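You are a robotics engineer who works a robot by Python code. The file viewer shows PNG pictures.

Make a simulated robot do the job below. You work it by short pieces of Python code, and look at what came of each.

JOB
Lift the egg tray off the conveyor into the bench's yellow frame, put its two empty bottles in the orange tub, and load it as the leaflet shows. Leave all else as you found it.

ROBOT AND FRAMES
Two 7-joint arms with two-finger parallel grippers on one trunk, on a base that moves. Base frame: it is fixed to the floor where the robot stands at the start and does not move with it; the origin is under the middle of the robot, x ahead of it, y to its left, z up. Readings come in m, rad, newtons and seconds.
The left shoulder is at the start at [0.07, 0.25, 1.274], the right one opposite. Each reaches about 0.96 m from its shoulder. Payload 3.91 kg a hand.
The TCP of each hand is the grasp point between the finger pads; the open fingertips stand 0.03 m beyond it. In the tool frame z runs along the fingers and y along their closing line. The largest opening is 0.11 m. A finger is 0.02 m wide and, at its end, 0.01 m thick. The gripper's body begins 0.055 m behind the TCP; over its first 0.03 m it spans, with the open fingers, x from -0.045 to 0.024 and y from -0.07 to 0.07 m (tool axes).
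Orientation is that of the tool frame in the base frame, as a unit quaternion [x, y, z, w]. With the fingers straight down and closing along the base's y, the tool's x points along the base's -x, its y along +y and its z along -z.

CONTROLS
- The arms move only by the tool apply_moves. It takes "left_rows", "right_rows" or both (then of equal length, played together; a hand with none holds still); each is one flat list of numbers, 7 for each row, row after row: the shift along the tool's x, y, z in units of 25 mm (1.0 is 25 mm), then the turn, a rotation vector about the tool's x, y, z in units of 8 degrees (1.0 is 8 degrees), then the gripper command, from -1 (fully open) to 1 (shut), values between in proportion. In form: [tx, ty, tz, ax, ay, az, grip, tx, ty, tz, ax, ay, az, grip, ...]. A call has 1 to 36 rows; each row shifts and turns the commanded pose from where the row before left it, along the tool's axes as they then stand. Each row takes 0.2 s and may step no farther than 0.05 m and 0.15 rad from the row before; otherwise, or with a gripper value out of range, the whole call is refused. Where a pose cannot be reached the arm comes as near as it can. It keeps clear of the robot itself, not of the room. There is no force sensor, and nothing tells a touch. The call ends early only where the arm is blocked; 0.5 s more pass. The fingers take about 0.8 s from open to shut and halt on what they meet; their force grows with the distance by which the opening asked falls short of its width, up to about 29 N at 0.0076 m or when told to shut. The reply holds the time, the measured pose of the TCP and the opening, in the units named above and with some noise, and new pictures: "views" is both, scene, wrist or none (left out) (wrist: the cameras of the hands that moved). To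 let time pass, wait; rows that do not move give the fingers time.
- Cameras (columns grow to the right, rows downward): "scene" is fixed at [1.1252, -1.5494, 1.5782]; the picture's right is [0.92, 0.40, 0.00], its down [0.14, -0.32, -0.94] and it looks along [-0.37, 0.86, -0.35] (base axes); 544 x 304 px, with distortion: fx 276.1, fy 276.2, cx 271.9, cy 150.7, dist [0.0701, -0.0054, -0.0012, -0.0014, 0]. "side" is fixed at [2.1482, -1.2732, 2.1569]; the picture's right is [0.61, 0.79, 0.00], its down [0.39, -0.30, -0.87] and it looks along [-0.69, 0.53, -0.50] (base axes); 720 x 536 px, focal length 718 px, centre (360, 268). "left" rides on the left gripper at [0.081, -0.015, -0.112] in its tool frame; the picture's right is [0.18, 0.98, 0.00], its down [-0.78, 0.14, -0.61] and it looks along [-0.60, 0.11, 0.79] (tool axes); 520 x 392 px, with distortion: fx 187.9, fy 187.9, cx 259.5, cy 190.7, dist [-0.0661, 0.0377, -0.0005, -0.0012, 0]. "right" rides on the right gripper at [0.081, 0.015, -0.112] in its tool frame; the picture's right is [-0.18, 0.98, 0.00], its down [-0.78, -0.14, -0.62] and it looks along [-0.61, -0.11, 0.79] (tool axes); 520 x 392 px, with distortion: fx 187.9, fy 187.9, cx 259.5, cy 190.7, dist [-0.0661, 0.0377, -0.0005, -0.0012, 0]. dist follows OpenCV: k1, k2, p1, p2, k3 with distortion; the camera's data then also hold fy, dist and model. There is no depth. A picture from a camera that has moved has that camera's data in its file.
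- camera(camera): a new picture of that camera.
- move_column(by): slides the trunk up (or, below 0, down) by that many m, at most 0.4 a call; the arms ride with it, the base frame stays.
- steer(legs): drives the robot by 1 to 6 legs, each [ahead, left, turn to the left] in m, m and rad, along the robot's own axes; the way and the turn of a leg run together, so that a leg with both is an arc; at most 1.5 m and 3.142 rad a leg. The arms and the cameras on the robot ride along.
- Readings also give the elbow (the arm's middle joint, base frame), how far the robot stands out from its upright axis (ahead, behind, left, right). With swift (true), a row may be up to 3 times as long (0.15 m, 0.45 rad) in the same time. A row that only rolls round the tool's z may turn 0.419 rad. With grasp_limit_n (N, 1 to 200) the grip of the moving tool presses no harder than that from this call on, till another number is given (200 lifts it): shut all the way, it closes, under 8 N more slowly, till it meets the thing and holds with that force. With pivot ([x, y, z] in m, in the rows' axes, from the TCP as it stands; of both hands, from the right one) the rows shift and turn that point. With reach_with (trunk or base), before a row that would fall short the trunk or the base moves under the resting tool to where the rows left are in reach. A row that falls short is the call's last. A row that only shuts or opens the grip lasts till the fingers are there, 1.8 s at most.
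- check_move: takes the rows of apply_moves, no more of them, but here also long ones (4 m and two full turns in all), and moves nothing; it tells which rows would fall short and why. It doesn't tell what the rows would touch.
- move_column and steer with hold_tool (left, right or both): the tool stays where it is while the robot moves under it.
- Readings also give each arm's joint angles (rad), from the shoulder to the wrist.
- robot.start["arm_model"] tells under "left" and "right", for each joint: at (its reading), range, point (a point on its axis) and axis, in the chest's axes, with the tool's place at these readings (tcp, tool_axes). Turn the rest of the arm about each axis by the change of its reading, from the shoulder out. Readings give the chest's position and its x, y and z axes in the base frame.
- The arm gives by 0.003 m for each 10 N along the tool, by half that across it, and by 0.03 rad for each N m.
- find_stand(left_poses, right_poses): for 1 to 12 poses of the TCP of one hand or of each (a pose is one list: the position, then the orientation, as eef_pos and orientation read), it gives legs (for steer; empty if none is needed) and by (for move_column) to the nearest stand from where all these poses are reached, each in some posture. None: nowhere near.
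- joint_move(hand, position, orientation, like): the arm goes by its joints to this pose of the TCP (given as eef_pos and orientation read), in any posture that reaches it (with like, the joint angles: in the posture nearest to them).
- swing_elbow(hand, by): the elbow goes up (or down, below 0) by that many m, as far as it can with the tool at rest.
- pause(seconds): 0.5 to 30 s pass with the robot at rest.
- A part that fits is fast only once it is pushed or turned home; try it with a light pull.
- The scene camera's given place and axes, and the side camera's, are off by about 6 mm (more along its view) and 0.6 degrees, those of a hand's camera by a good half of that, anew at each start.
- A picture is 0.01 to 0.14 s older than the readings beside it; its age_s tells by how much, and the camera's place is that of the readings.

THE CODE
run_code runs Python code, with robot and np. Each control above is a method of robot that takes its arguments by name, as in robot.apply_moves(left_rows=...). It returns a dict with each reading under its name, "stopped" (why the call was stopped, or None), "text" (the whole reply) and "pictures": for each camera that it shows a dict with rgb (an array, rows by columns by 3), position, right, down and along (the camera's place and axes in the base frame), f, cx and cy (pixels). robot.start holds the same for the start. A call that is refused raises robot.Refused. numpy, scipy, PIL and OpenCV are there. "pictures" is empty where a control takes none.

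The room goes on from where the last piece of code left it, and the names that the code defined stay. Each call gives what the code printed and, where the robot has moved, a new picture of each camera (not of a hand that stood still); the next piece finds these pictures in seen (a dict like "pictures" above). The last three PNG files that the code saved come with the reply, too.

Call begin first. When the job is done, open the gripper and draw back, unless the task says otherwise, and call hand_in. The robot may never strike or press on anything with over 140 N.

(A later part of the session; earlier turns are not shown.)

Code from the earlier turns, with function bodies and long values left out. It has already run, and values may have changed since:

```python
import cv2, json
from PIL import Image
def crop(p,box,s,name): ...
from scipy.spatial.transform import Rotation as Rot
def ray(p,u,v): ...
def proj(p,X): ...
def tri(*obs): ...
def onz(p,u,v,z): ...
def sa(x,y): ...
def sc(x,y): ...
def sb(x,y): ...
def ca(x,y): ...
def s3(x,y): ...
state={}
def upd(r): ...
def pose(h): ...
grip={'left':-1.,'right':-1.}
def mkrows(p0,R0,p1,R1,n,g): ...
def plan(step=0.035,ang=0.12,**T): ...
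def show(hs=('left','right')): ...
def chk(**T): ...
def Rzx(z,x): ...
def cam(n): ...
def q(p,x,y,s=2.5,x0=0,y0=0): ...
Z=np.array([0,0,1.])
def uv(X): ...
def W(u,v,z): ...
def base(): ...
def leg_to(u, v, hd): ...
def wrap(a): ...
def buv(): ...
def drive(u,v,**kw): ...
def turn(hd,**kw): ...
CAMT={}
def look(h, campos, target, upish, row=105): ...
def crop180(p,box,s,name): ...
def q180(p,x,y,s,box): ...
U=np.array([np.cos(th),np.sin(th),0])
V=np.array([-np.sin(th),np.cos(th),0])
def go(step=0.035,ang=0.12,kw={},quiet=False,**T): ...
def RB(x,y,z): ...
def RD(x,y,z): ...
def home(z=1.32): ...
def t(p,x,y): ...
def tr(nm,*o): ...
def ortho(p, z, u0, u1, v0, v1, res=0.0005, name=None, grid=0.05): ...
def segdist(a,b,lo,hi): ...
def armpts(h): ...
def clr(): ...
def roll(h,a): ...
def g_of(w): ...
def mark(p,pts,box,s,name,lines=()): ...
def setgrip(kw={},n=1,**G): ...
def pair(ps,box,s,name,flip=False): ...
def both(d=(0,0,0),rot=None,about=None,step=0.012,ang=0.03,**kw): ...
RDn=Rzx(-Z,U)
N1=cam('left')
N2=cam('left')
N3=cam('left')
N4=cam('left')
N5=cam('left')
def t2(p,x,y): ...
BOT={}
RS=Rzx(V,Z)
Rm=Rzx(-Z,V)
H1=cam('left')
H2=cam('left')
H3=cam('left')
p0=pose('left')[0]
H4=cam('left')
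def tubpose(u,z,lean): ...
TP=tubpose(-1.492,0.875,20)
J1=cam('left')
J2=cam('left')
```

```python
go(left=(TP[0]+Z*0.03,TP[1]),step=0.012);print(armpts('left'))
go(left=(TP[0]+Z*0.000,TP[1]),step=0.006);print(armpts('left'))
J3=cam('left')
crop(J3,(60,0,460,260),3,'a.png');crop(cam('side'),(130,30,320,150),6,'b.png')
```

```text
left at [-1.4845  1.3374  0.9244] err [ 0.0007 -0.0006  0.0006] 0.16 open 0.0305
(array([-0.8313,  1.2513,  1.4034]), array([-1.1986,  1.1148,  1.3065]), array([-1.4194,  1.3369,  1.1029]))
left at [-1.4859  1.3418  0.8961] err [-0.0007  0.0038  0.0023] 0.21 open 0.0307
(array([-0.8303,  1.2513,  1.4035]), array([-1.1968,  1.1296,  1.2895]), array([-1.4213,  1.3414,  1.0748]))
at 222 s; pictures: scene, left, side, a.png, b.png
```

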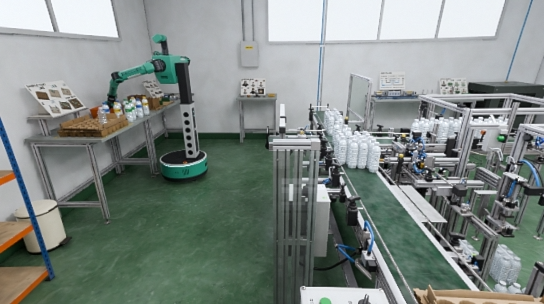

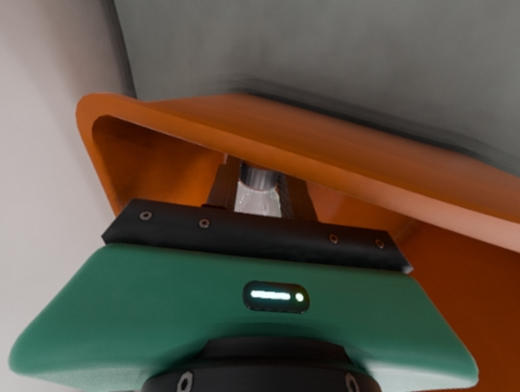

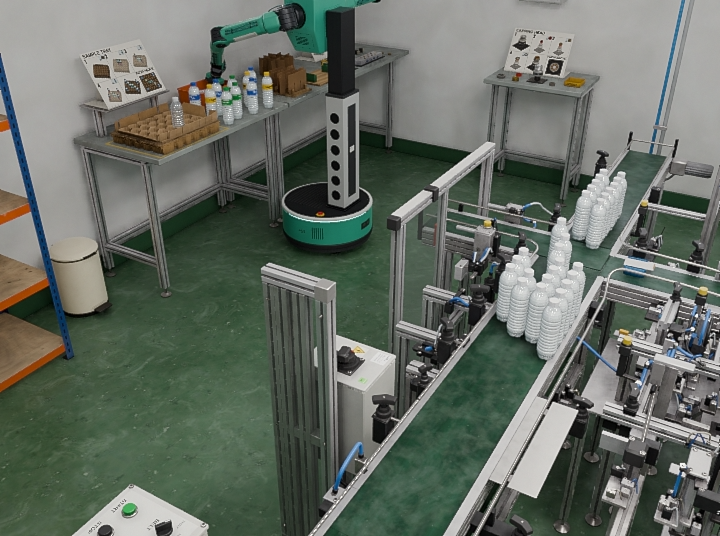

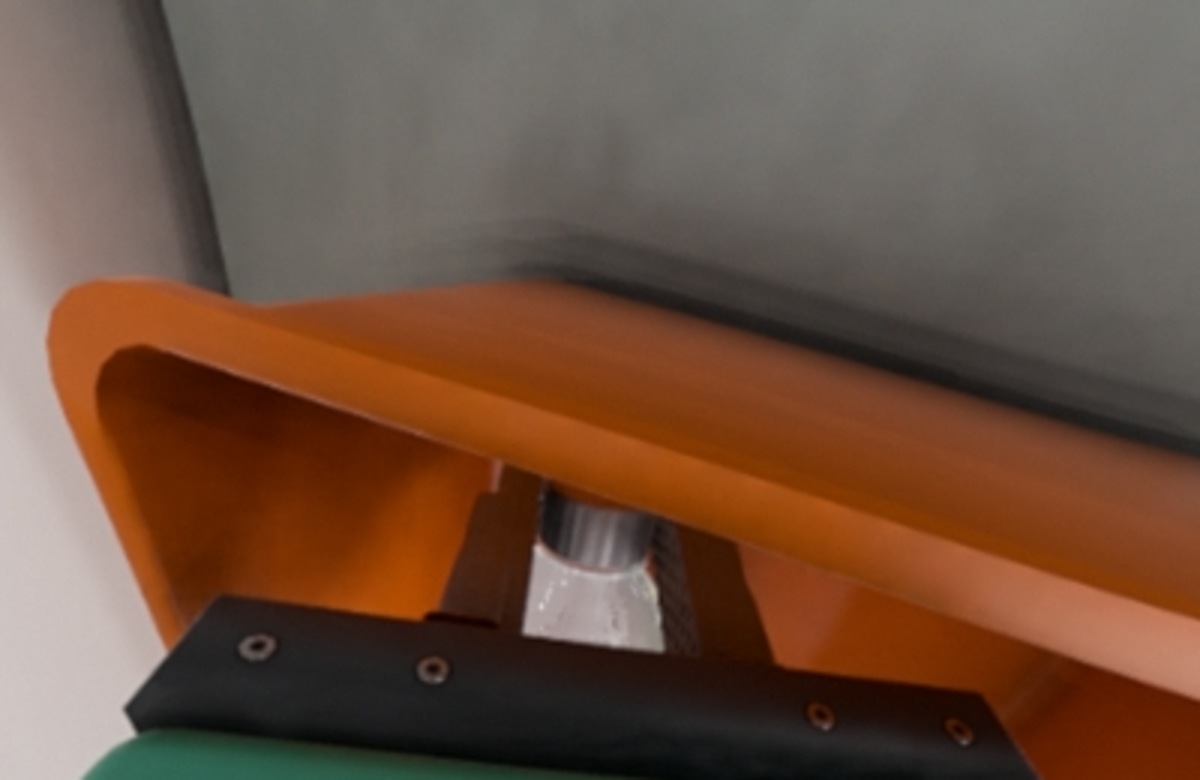

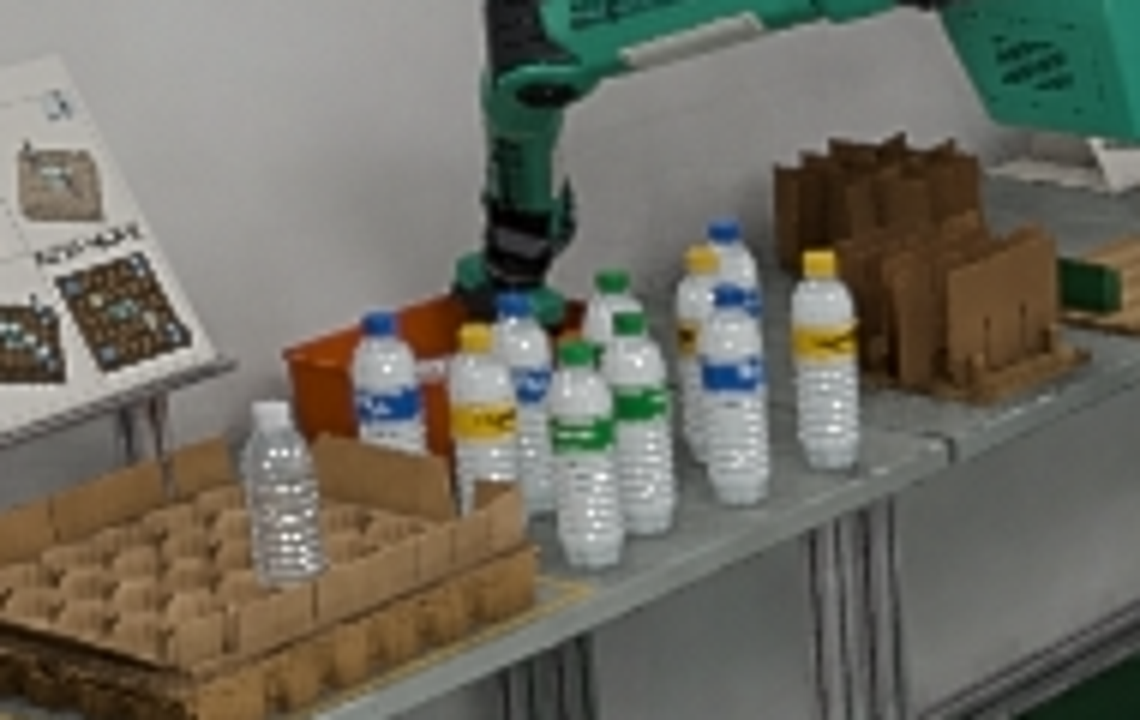

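```python
setgrip(left=g_of(0.034),n=2);setgrip(left=g_of(0.046),n=2)
p0=pose('left')[0]
go(left=(p0-TP[1].apply([0,0,0.05]),TP[1]),step=0.012)
go(left=(W(-1.44,1.33,1.16),TP[1]),step=0.025)
grip['left']=-1.
T=look('left',W(-1.36,1.25,1.30),W(-1.44,1.25,0.86),U,row=100);go(left=T)
J4=cam('left');crop180(J4,(60,0,460,230),3.4,'a.png')
ortho(J4,0.948,-1.30,-1.60,1.45,1.04,res=0.0005,name='b.png')
```

```text
left open 0.0348 [-1.4849  1.3391  0.8919]
left open 0.0456 [-1.4851  1.339   0.8924]
left at [-1.4672  1.3398  0.9412] err [0.0008 0.0008 0.0018] 0.41 open 0.0458
left at [-1.4408  1.3291  1.1592] err [-0.0008 -0.0009 -0.0008] 0.37 open 0.0458
left at [-1.438   1.2502  1.1857] err [ 0.0002 -0.0001  0.0007] 0.31 open 0.1098
at 231 s; pictures: scene, left, side, a.png, b.png
```

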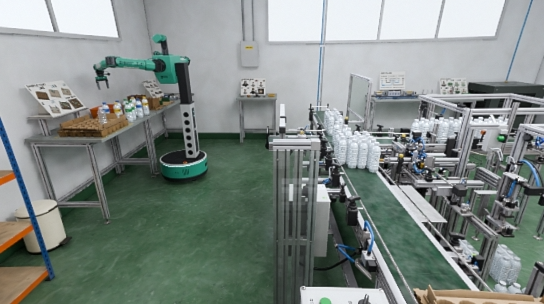

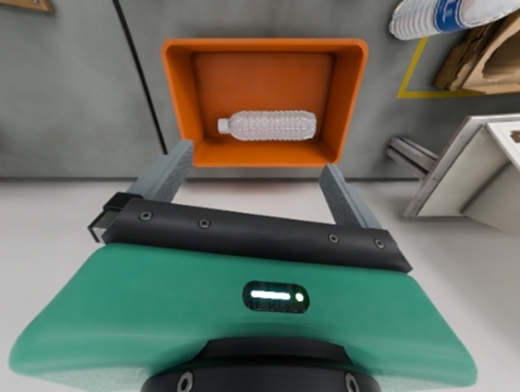

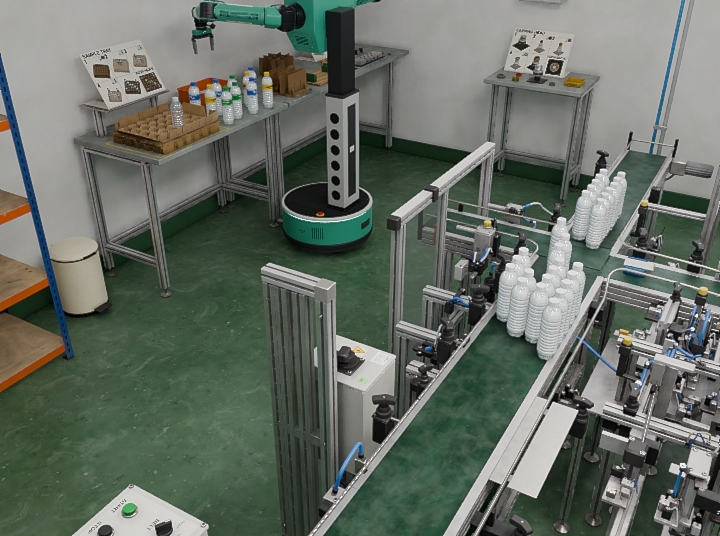

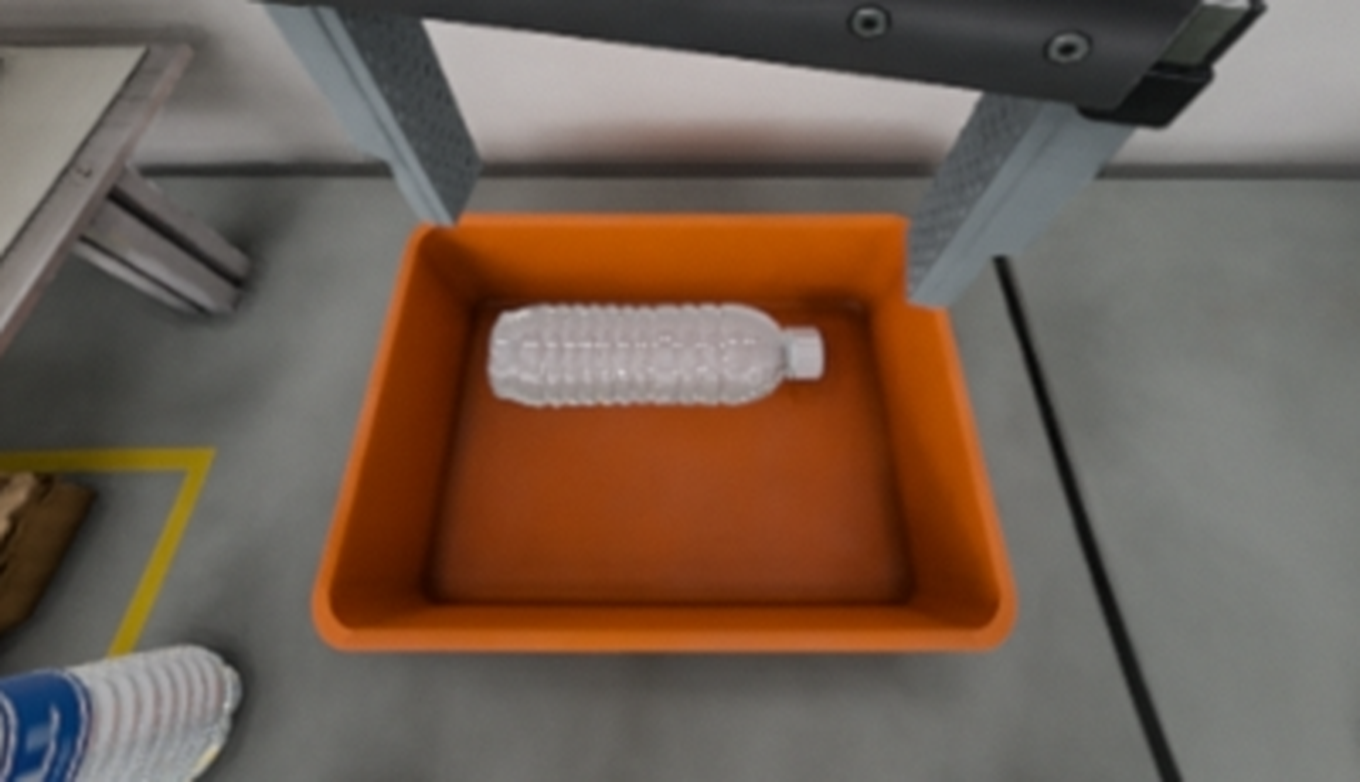

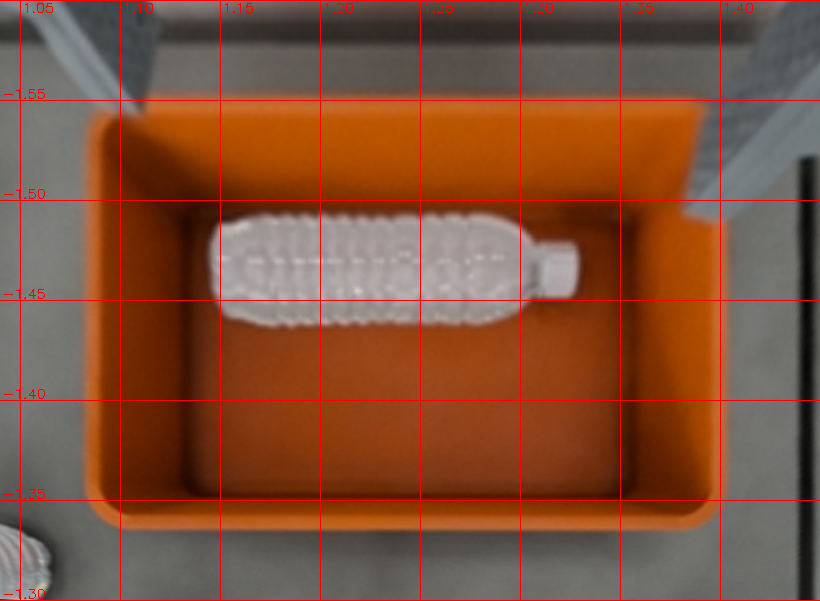

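```python
def snap(h='left',n=4):
    # picture plus averaged tool pose
    ps=[];qs=[]
    for i in range(n):
        r=robot.camera(camera=h);p=r['pictures'][h]
        Rw=np.array([p['right'],p['down'],p['along']]).T
        R=Rot.from_matrix(Rw@np.linalg.inv(CAMT[h][1].T));qs.append(R);ps.append(p['position']-R.apply(CAMT[h][0]))
    p=dict(p);p['tp']=np.mean(ps,0);p['tR']=Rot.concatenate(qs).mean();p['sd']=np.std(ps,0)
    return p
go(left=(W(-1.30,1.22,1.22),RDn))
drive(-0.68,1.40)
CAL=[]
def yawR(yaw,tilt=0):
    a=np.radians(yaw);x=U*np.cos(a)+V*np.sin(a);b=np.radians(tilt)
    return Rzx(-Z*np.cos(b)+x*np.sin(b),x)
for (u,v,z,yaw,tilt) in [(-1.27,1.20,1.16,0,10),(-1.27,1.10,1.22,0,10),(-1.25,1.12,1.16,45,10),(-1.18,1.10,1.16,90,10),(-1.20,1.20,1.22,90,0),(-1.12,1.12,1.16,135,10),(-1.10,1.20,1.16,180,10),(-1.12,1.10,1.20,180,0),(-1.14,1.22,1.15,200,15)]:
    go(left=(W(u,v,z),yawR(yaw,tilt)),quiet=True);robot.pause(seconds=0.5);CAL.append(snap());print(uv(CAL[-1]['tp']),CAL[-1]['sd'],state['left_joint angles'])
Image.fromarray(np.vstack([np.hstack([c['rgb'][:230] for c in CAL[i:i+3]]) for i in (0,3,6)])).save('a.png')
```

```text
left at [-1.3001  1.2173  1.2201] err [-0.0001 -0.0027  0.0001] 0.23 open 0.1098
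drive None [  -0.6819    1.4024 -179.5509]
[-1.2694  1.1991  1.1607] [0. 0. 0.] [1.716, 0.656, -1.922, 1.639, -1.333, 1.403, -2.225]
[-1.2685  1.1001  1.2207] [0. 0. 0.] [1.833, 0.843, -1.922, 1.648, -1.288, 1.534, -2.396]
[-1.2476  1.1187  1.1591] [0. 0. 0.] [1.744, 0.894, -1.96, 1.749, -1.33, 1.302, -1.583]
[-1.1791  1.0994  1.1609] [0. 0. 0.] [1.833, 1.112, -2.042, 2.042, -1.466, 1.164, -0.703]
[-1.2028  1.1992  1.2205] [0. 0. 0.] [1.916, 0.782, -1.979, 1.991, -1.405, 1.328, -0.431]
[-1.1192  1.119   1.1597] [0. 0. 0.] [1.878, 1.176, -2.108, 2.299, -1.717, 1.138, 0.333]
[-1.1018  1.1999  1.1626] [0. 0. 0.] [1.817, 0.887, -2.033, 2.381, -1.848, 1.262, 1.525]
[-1.1195  1.0996  1.1981] [0. 0. 0.] [1.934, 1.145, -2.03, 2.244, -1.527, 1.379, 1.054]
[-1.1401  1.2156  1.1528] [0. 0. 0.] [1.787, 0.754, -2.03, 2.281, -1.915, 1.321, 1.93]
at 256 s; pictures: scene, right, left, side, a.png
```

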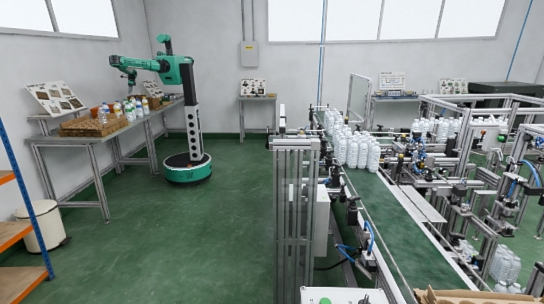

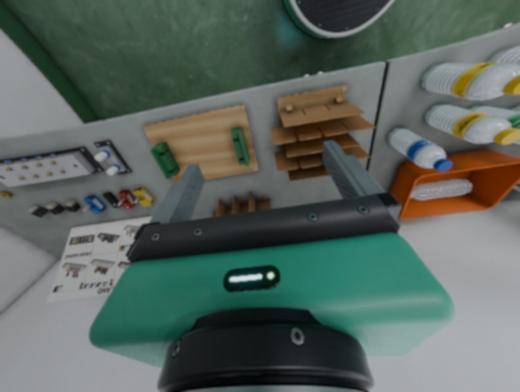

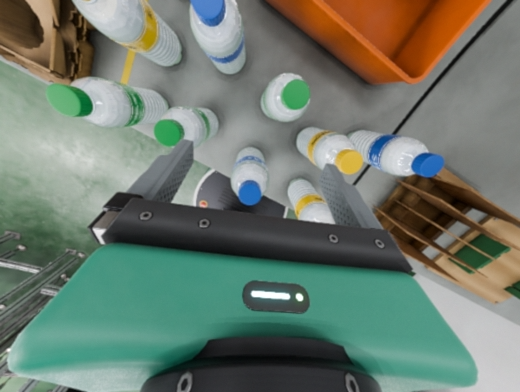

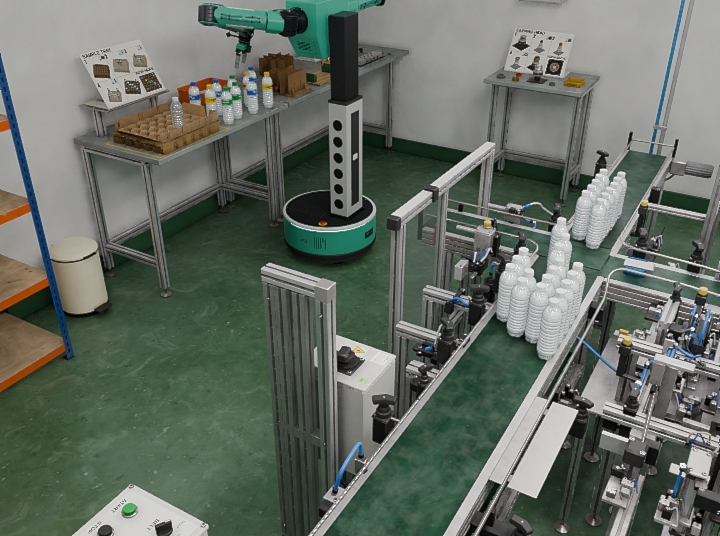

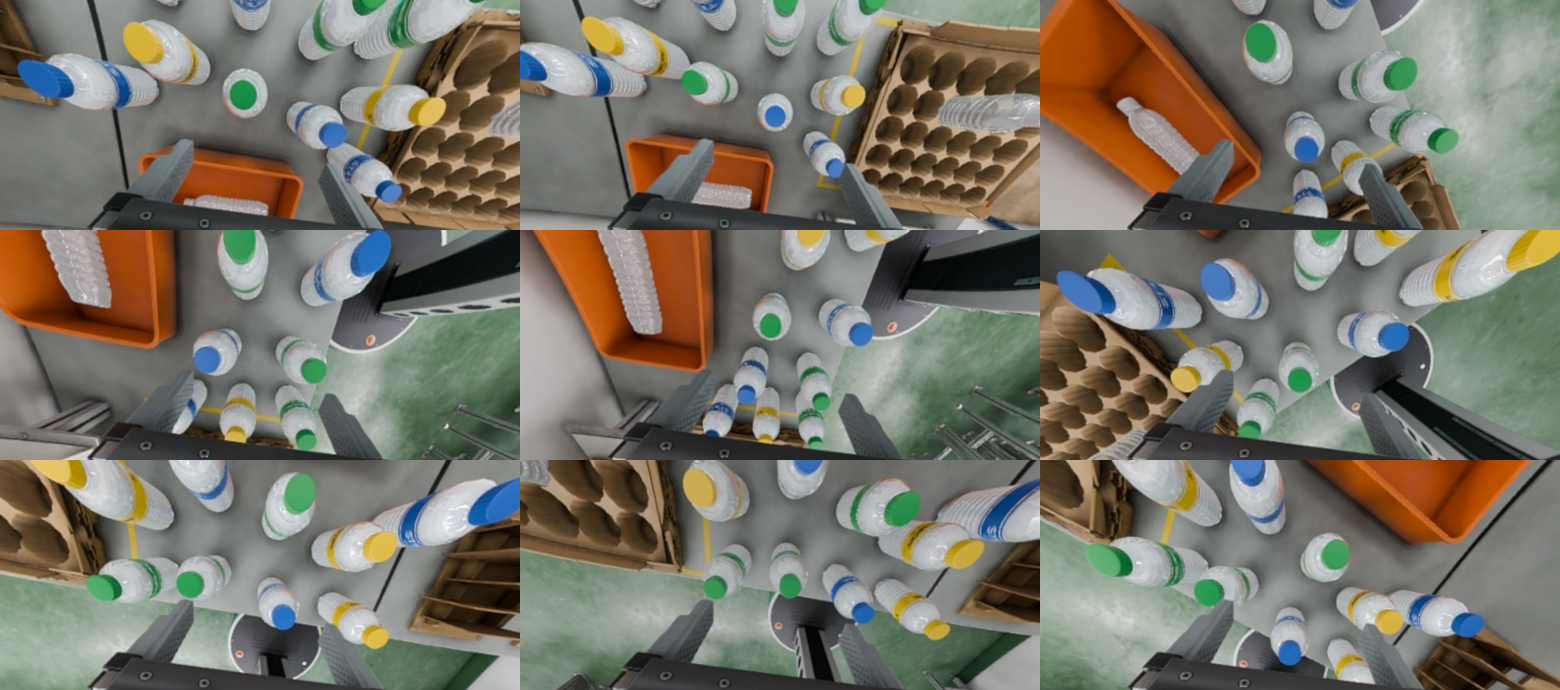

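```python
from scipy.optimize import least_squares
acc=[];PP=[];RRs=[]
for i in range(10):
    upd(robot.pause(seconds=0.5));p=cam('left');pp,RR=pose('left')
    acc.append((RR.inv().apply(p['position']-pp),Rot.from_matrix(RR.inv().apply(np.array([p['right'],p['down'],p['along']])).T)));PP.append(pp);RRs.append(RR)
CT=np.mean([a[0] for a in acc],0);CR=Rot.concatenate([a[1] for a in acc]).mean()
print(CT,CR.as_matrix().T,'noise',np.std(PP,0),np.degrees(np.std([(RRs[0].inv()*r).as_rotvec() for r in RRs],0)))
def toolpose(p):
    Rc=Rot.from_matrix(np.array([p['right'],p['down'],p['along']]).T);R=Rc*CR.inv();return p['position']-R.apply(CT),R
def capmask(p,c):
    hsv=cv2.cvtColor(np.ascontiguousarray(p['rgb']),cv2.COLOR_RGB2HSV);H,S_,V_=[hsv[...,i].astype(int) for i in range(3)]
    if c=='B': return (H>100)&(H<120)&(S_>100)
    if c=='G': return (H>58)&(H<78)&(S_>105)
    if c=='Y': return (H>19)&(H<30)&(S_>100)&(V_>110)
def sil(p,X,r=0.0155,hh=0.008):
    a=np.linspace(0,2*np.pi,40,endpoint=False);ring=np.c_[r*np.cos(a),r*np.sin(a),0*a]
    pts=proj(p,np.vstack([X+ring+Z*hh,X+ring-Z*hh])).astype(np.float32)
    hull=cv2.convexHull(pts);M=cv2.moments(hull);return np.array([M['m10'],M['m01']])/M['m00'],M['m00'],hull
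def findcap(p,c,X):
    if (X-p['position'])@p['along']<0.05: return None
    cen,ar,hull=sil(p,X)
    if not(8<cen[0]<512 and 8<cen[1]<200): return None
    m=capmask(p,c).astype(np.uint8);n,lab,st,ce=cv2.connectedComponentsWithStats(m)
    best=None
    for i in range(1,n):
        d=np.linalg.norm(ce[i]-cen);x,y,w,h,a=st[i]
        if d<12 and 0.8<a/ar<1.2 and x>0 and y>0 and x+w<520 and (best is None or d<best[0]): best=(d,ce[i],a/ar)
    return None if best is None else (best[1]-(cen-proj(p,X)[0]),best[2])
views=CAL+[N3,N4,N5,H1,H2]
names=list(BOT);obs=[]
for i,p in enumerate(views):
    for j,nm in enumerate(names):
        f=findcap(p,nm[0],W(BOT[nm][0],BOT[nm][1],1.042))
        if f is not None: obs.append((i,j,f[0],f[1]))
print(len(obs),np.mean([o[3] for o in obs]),[sum(o[0]==i for o in obs) for i in range(len(views))],[sum(o[1]==j for o in obs) for j in range(10)])
TPs=[toolpose(p) for p in views]
def mkcam(p,tp,tR,e):
    c=dict(p);c['position']=tp+tR.apply(CT+e[:3]);M=(tR*Rot.from_rotvec(e[3:6])*CR).as_matrix();c['right'],c['down'],c['along']=M.T;return c
def res(x):
    e=x[:6];X=x[6:36].reshape(10,3);d=x[36:].reshape(-1,6);out=[]
    cs=[mkcam(p,TPs[i][0]+d[i,:3],TPs[i][1]*Rot.from_rotvec(d[i,3:]),e) for i,p in enumerate(views)]
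    for i,j,u_,_ in obs: out+=list((proj(cs[i],X[j])[0]-u_)/0.4)
    return np.r_[out,d[:,:3].ravel()/0.0005,d[:,3:].ravel()/0.002,e[:3]/0.004,e[3:]/0.008,(X[:,2]-X[:,2].mean())/0.0003]
x0=np.r_[np.zeros(6),np.array([W(BOT[n][0],BOT[n][1],1.042) for n in names]).ravel(),np.zeros(6*len(views))]
so=least_squares(res,x0,loss='soft_l1',x_scale=0.001)
print('rms before/after px',np.sqrt(np.mean(res(x0)[:2*len(obs)]**2))*.4,np.sqrt(np.mean(so.fun[:2*len(obs)]**2))*.4)
EC=so.x[:6];print('mount',EC[:3]*1000,np.degrees(EC[3:]),'sd',np.sqrt(np.diag(np.linalg.inv(so.jac.T@so.jac)))[:6]*1000)
CAP={n:uv(so.x[6+3*j:9+3*j]) for j,n in enumerate(names)}
for n in names: print(n,CAP[n],(CAP[n]-BOT[n]).round(4))
```

```text
[ 0.0815 -0.0164 -0.1134] [[ 0.1779  0.984   0.0032]
 [-0.7747  0.142  -0.6162]
 [-0.6068  0.1072  0.7876]] noise [0. 0. 0.] [0. 0. 0.]
69 0.9415404561155576 [6, 5, 3, 2, 4, 5, 6, 7, 6, 5, 9, 9, 1, 1] [5, 9, 7, 4, 9, 7, 3, 6, 10, 9]
rms before/after px 3.2847751447122833 0.4647531473540177
mount [-5.8508  0.6648  4.0455] [ 0.1632  0.3853 -0.2615] sd [0.7062 0.5045 1.4076 1.5423 2.5881 2.2999]
B1 [-1.3054  0.9919  1.045 ] [ 0.0009  0.004  -0.0025]
B2 [-1.2422  1.1059  1.0451] [-0.0019  0.0001 -0.0046]
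B3 [-1.0897  1.2363  1.0451] [-0.0047  0.0011 -0.0051]
B4 [-1.2427  1.4249  1.045 ] [-0.0029 -0.0024 -0.0049]
Y1 [-1.195   1.0001  1.0451] [-0.0018  0.0033 -0.003 ]
Y2 [-1.1912  1.3266  1.045 ] [-0.0034 -0.0012 -0.0035]
Y3 [-1.0848  1.3737  1.045 ] [-0.006  -0.0021 -0.0038]
G1 [-1.0894  1.0142  1.0449] [-0.0036  0.004  -0.0048]
G2 [-1.1104  1.116   1.0452] [-0.0032  0.001  -0.0057]
G3 [-1.2185  1.2223  1.0452] [-0.0024  0.0007 -0.0053]
at 261 s; pictures: scene, side
```

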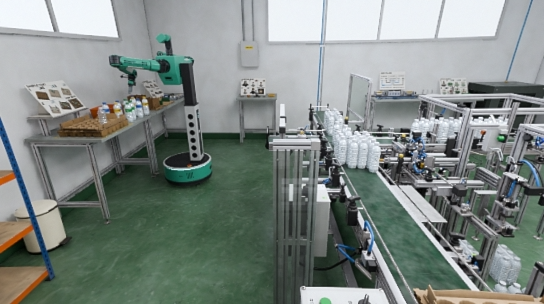

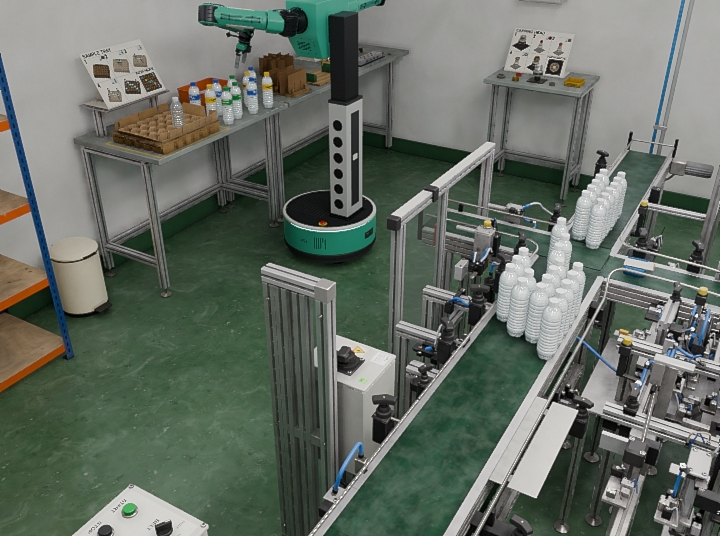

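```python
d=so.x[36:].reshape(-1,6);print('per-view corr',d[:,:3].std(0)*1000,np.degrees(d[:,3:].std(0)))
def cc(p):
    tp,tR=toolpose(p);return mkcam(p,tp,tR,EC)
tr('EB',t(cc(N1),733,481),t(cc(N2),661,705),t2(cc(N4),50,386),q(cc(H2),517,541,4,130,0),q(cc(H1),499,472,4,130,0))
go(left=(W(-1.18,1.18,1.26),yawR(90)))
drive(-0.68,0.86)
grip['left']=g_of(0.06)
go(left=(W(-1.173,0.59,1.20),RS))
go(left=(W(-1.173,0.64,1.056),RS),step=0.025)
H5=cc(cam('left'));mark(H5,[W(-1.173,0.710,1.064)],(130,0,400,230),4,'a.png')
```

```text
per-view corr [0.2645 0.5352 0.1473] [0.1115 0.0381 0.0345]
EB [-1.1736  0.7098  1.059 ] [0.0028, 0.001, 0.0019, 0.0013, 0.0029]
left at [-1.1801  1.1818  1.2594] err [-0.0001  0.0018 -0.0006] 0.23 open 0.1098
drive None [ -0.6788   0.8547 179.8761]
left at [-1.1716  0.5912  1.201 ] err [0.0014 0.0012 0.001 ] 0.17 open 0.0598
left at [-1.1724  0.6386  1.0573] err [ 0.0006 -0.0014  0.0013] 0.27 open 0.0598
at 276 s; pictures: scene, right, left, side, a.png
```

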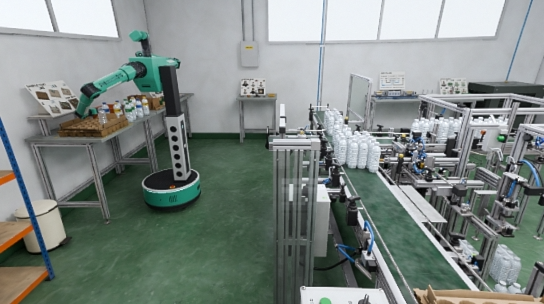

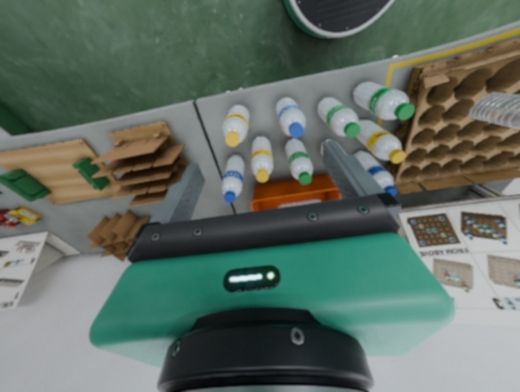

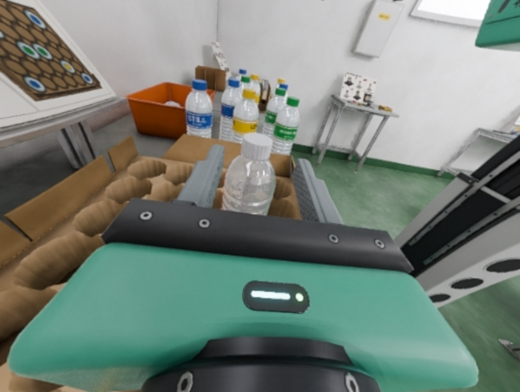

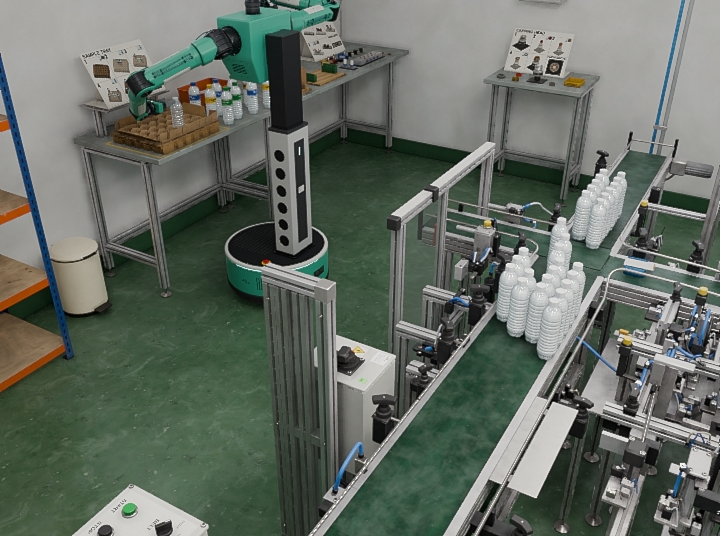

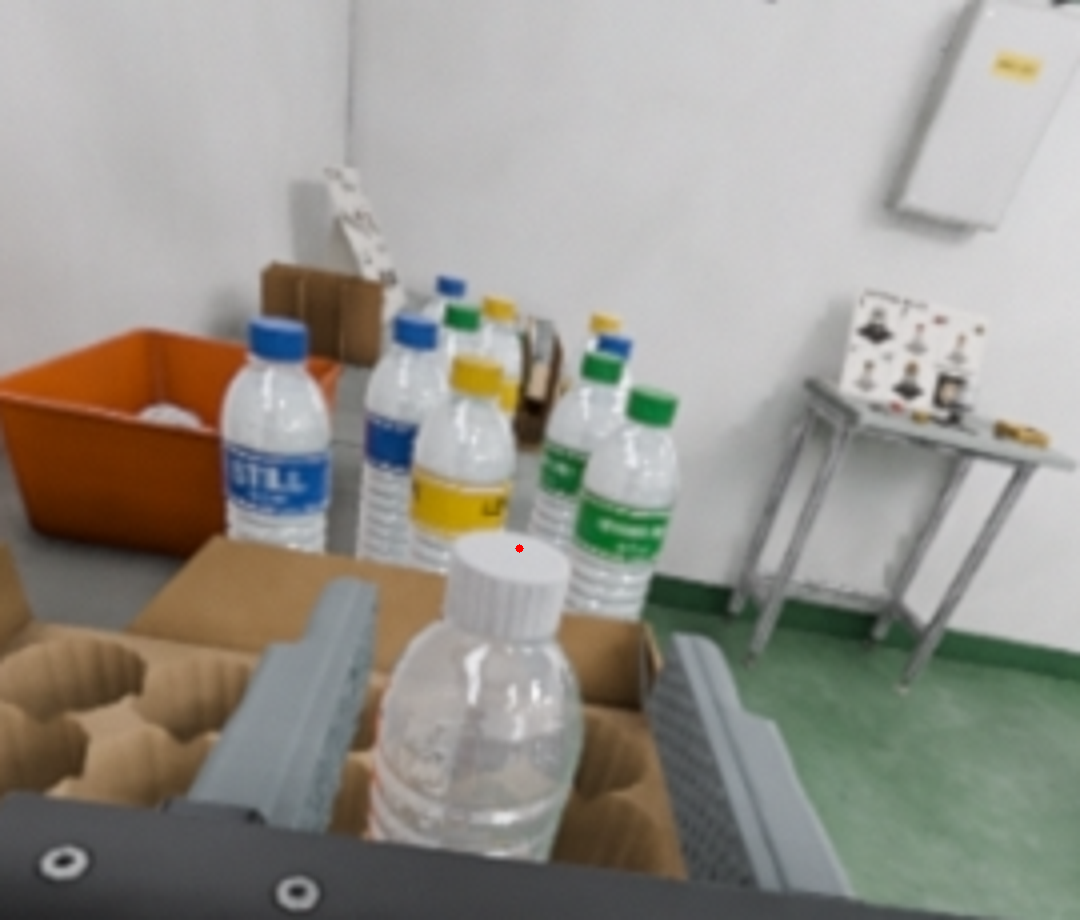

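```python
go(left=(W(-1.174,0.691,1.055),RS),step=0.012)
setgrip(left=g_of(0.036))
setgrip(left=1.,n=4,kw=dict(grasp_limit_n=16))
H6=cam('left');p0=pose('left')[0]
go(left=(p0+Z*0.10,RS),step=0.01)
H7=cam('left');pair([H6,H7],(160,60,360,230),3.4,'a.png')
assert state['left_opening']>0.025
go(left=(W(-1.17,0.68,1.26),RS),step=0.02)
go(left=(W(-1.22,0.68,1.24),Rm),ang=0.08)
drive(-0.68,1.50);drive(-0.76,1.50)
TP=tubpose(-1.419,0.879,0)
go(left=(TP[0]+Z*0.24,TP[1]),step=0.025,ang=0.08)
go(left=(TP[0]+Z*0.12,TP[1]),step=0.02);print(armpts('left'))
J5=cc(cam('left'));ortho(J5,0.875,-1.30,-1.60,1.45,1.04,res=0.0005,name='b.png');crop(cam('side'),(130,30,320,150),6,'c.png')
```

```text
left at [-1.1741  0.6908  1.0547] err [-0.0001 -0.0002 -0.0003] 0.58 open 0.0598
left open 0.0356 [-1.1738  0.6904  1.055 ]
left open 0.0308 [-1.174   0.6905  1.0552]
left at [-1.1752  0.6918  1.1538] err [-0.0012  0.0013 -0.0014] 0.48 open 0.0308
left at [-1.1687  0.679   1.2601] err [ 0.0013 -0.001   0.0001] 0.41 open 0.0308
left at [-1.2215  0.6812  1.2383] err [-0.0015  0.0012 -0.0017] 0.31 open 0.0308
drive None [ -0.674    1.5015 178.6156]
drive None [ -0.7603   1.4999 179.074 ]
left at [-1.4199  1.338   1.1385] err [-0.0009 -0.     -0.0005] 0.29 open 0.0308
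left at [-1.4165  1.3406  1.0204] err [0.0025 0.0026 0.0014] 0.26 open 0.0308
(array([-0.8366,  1.2529,  1.4053]), array([-1.2128,  1.1066,  1.4123]), array([-1.4157,  1.3402,  1.2104]))
at 301 s; pictures: scene, right, left, side, a.png, b.png, c.png
```

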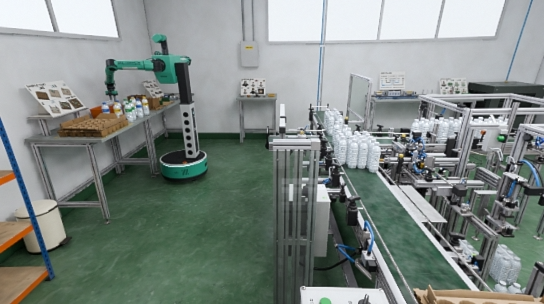

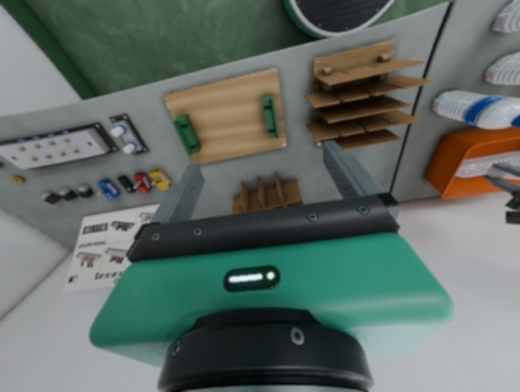

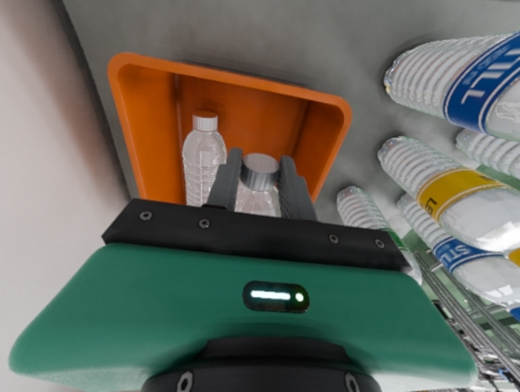

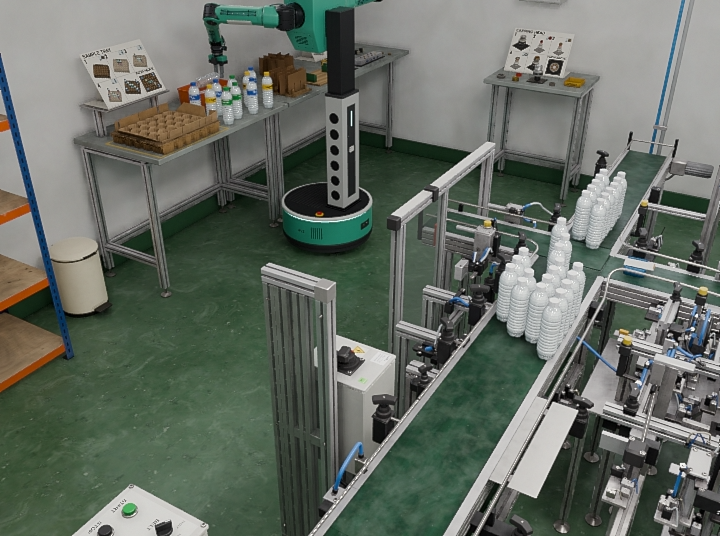

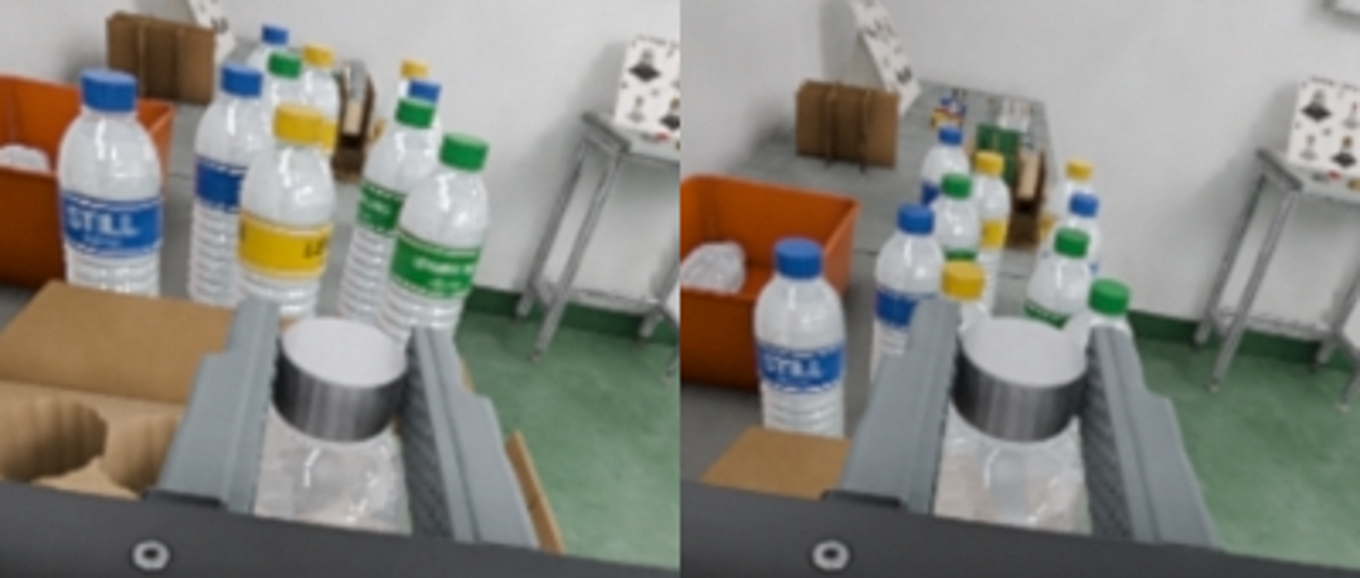

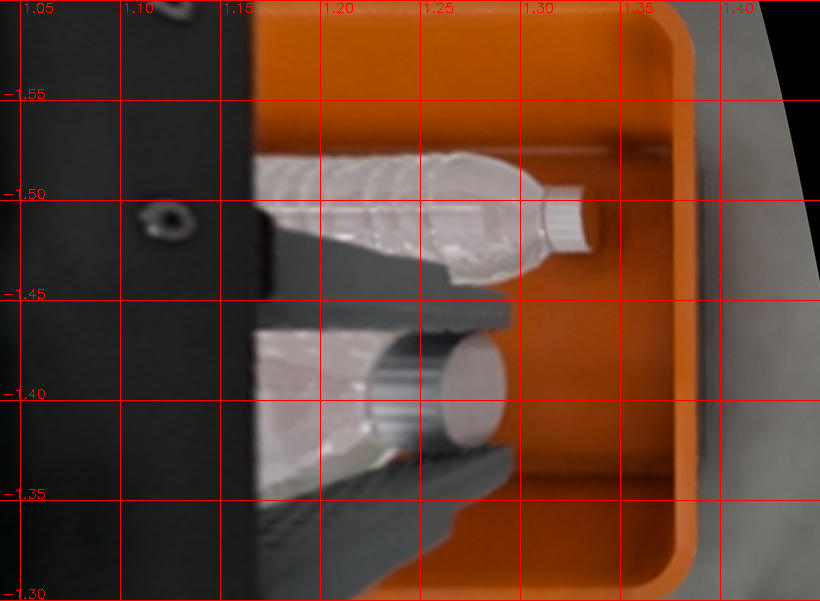

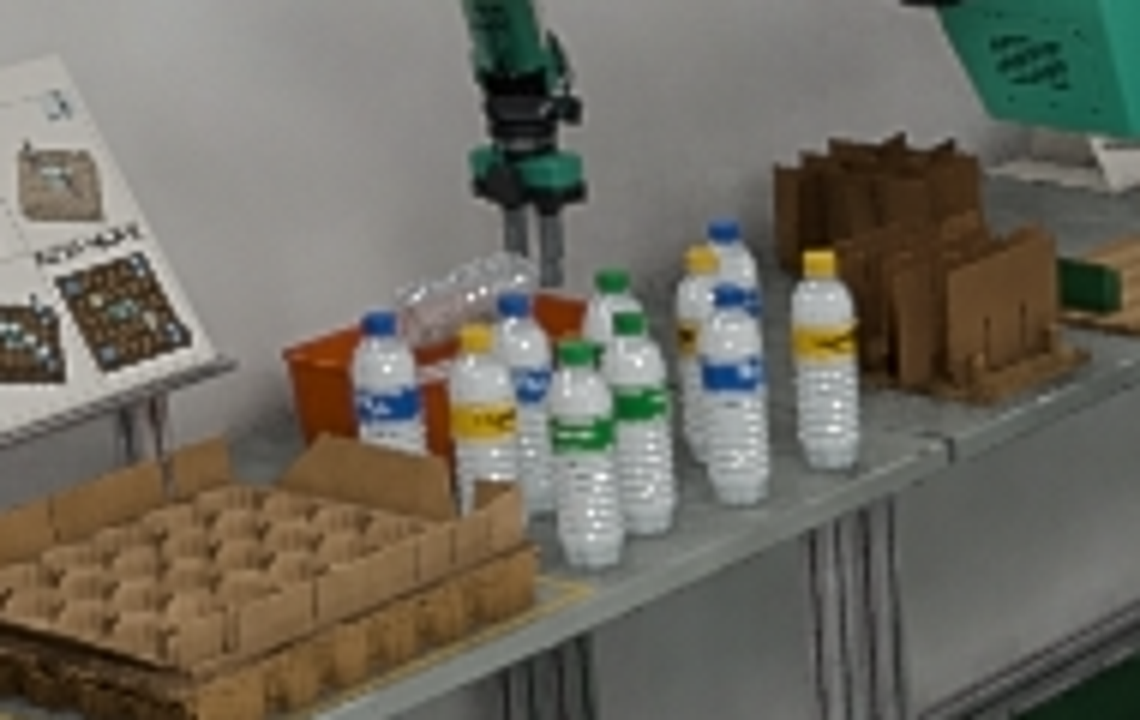

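```python
TP=tubpose(-1.421,0.880,0)
go(left=(TP[0]+Z*0.03,TP[1]),step=0.012)
go(left=(TP[0]+Z*0.008,TP[1]),step=0.006)
go(left=(TP[0],TP[1]),step=0.004);print(armpts('left'))
setgrip(left=g_of(0.034),n=2);setgrip(left=g_of(0.046),n=2)
p0=pose('left')[0]
go(left=(p0+Z*0.06,TP[1]),step=0.012)
go(left=(W(-1.43,1.33,1.17),TP[1]),step=0.025)
grip['left']=-1.
T=look('left',W(-1.36,1.25,1.30),W(-1.44,1.25,0.86),U,row=100);go(left=T)
J6=cam('left');crop180(J6,(60,0,460,230),3.4,'a.png')
```

```text
left at [-1.4237  1.3371  0.929 ] err [-0.0027 -0.0009 -0.001 ] 0.4 open 0.0308
left at [-1.4195  1.3383  0.9085] err [0.0015 0.0003 0.0005] 0.17 open 0.0308
left at [-1.4213  1.3389  0.9028] err [-0.0003  0.0009  0.0028] 0.52 open 0.0305
(array([-0.8366,  1.2534,  1.4066]), array([-1.212 ,  1.1335,  1.3223]), array([-1.4219,  1.3403,  1.0928]))
left open 0.0336 [-1.4214  1.3393  0.9002]
left open 0.0459 [-1.4216  1.3392  0.9001]
left at [-1.4218  1.337   0.9605] err [-0.0001 -0.0022  0.0004] 0.38 open 0.0459
left at [-1.4268  1.3281  1.1687] err [ 0.0032 -0.0019 -0.0013] 0.4 open 0.0459
left at [-1.4397  1.2519  1.1845] err [-0.0015  0.0015 -0.0005] 0.45 open 0.1097
at 314 s; pictures: scene, left, side, a.png
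```

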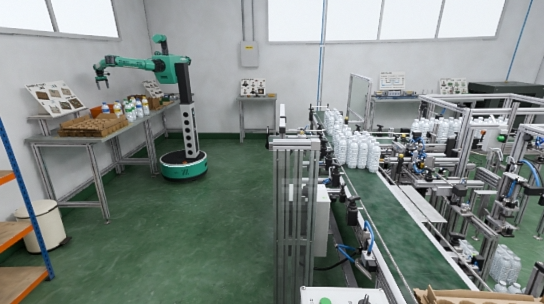

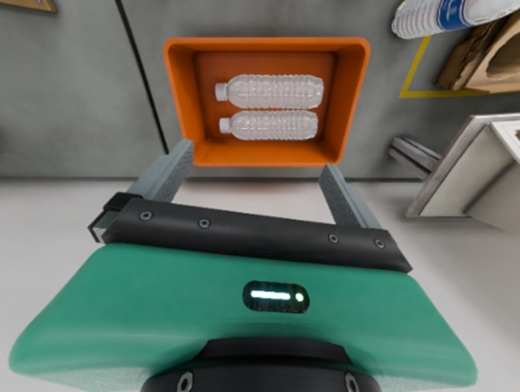

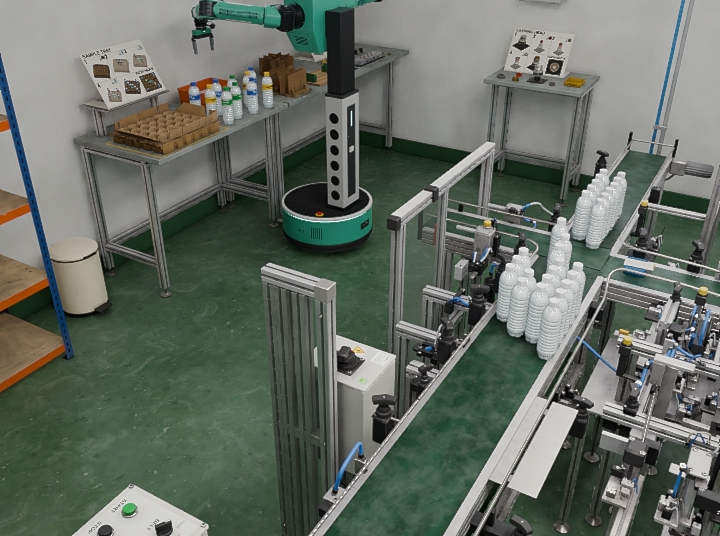

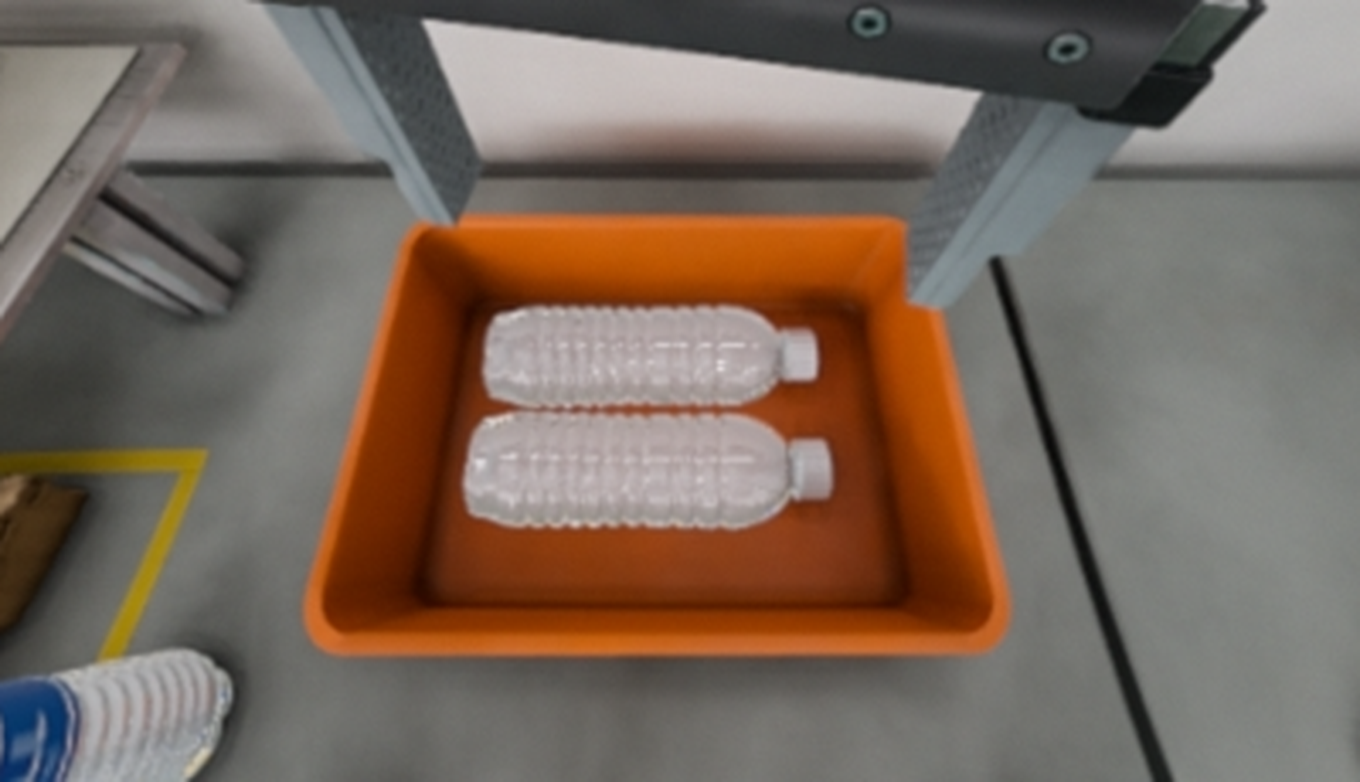

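```python
go(left=(W(-1.27,1.22,1.22),RDn))
drive(-0.74,0.92)
TV=[];LOG=[]
def shot():
    p=cam('left');pp,RR=pose('left');LOG.append((RR.inv().apply(p['position']-pp),Rot.from_matrix(RR.inv().apply(np.array([p['right'],p['down'],p['along']])).T)));return cc(p)
for (u,v,z,yaw,tilt) in [(-1.27,0.68,1.20,0,8),(-1.23,0.63,1.18,90,8),(-1.19,0.68,1.20,180,8),(-1.27,0.60,1.12,0,8),(-1.27,0.76,1.12,0,8)]:
    go(left=(W(u,v,z),yawR(yaw,tilt)),quiet=True);TV.append(shot())
ims=[ortho(p,0.914,-1.03,-1.43,0.92,0.44,res=0.001) for p in TV]
Image.fromarray(np.vstack([np.hstack(ims[:3]),np.hstack(ims[3:]+[ims[0]*0])])).save('a.png')
```

```text
left at [-1.2695  1.2189  1.2203] err [ 0.0005 -0.0011  0.0003] 0.39 open 0.1097
drive None [ -0.7429   0.9182 178.6156]
STOPPED None ['left hand out of reach, approached as far as the arm can: row 19 (row 19: joint 6, 7 at its end (1 is at the shoulder); short by 0.004 m and 0.122 rad)']
STOPPED None ['left hand out of reach, approached as far as the arm can: row 1 (row 1: joint 6, 7 at its end (1 is at the shoulder); short by 0.015 m and 0.122 rad)']
at 335 s; pictures: scene, right, left, side, a.png
```

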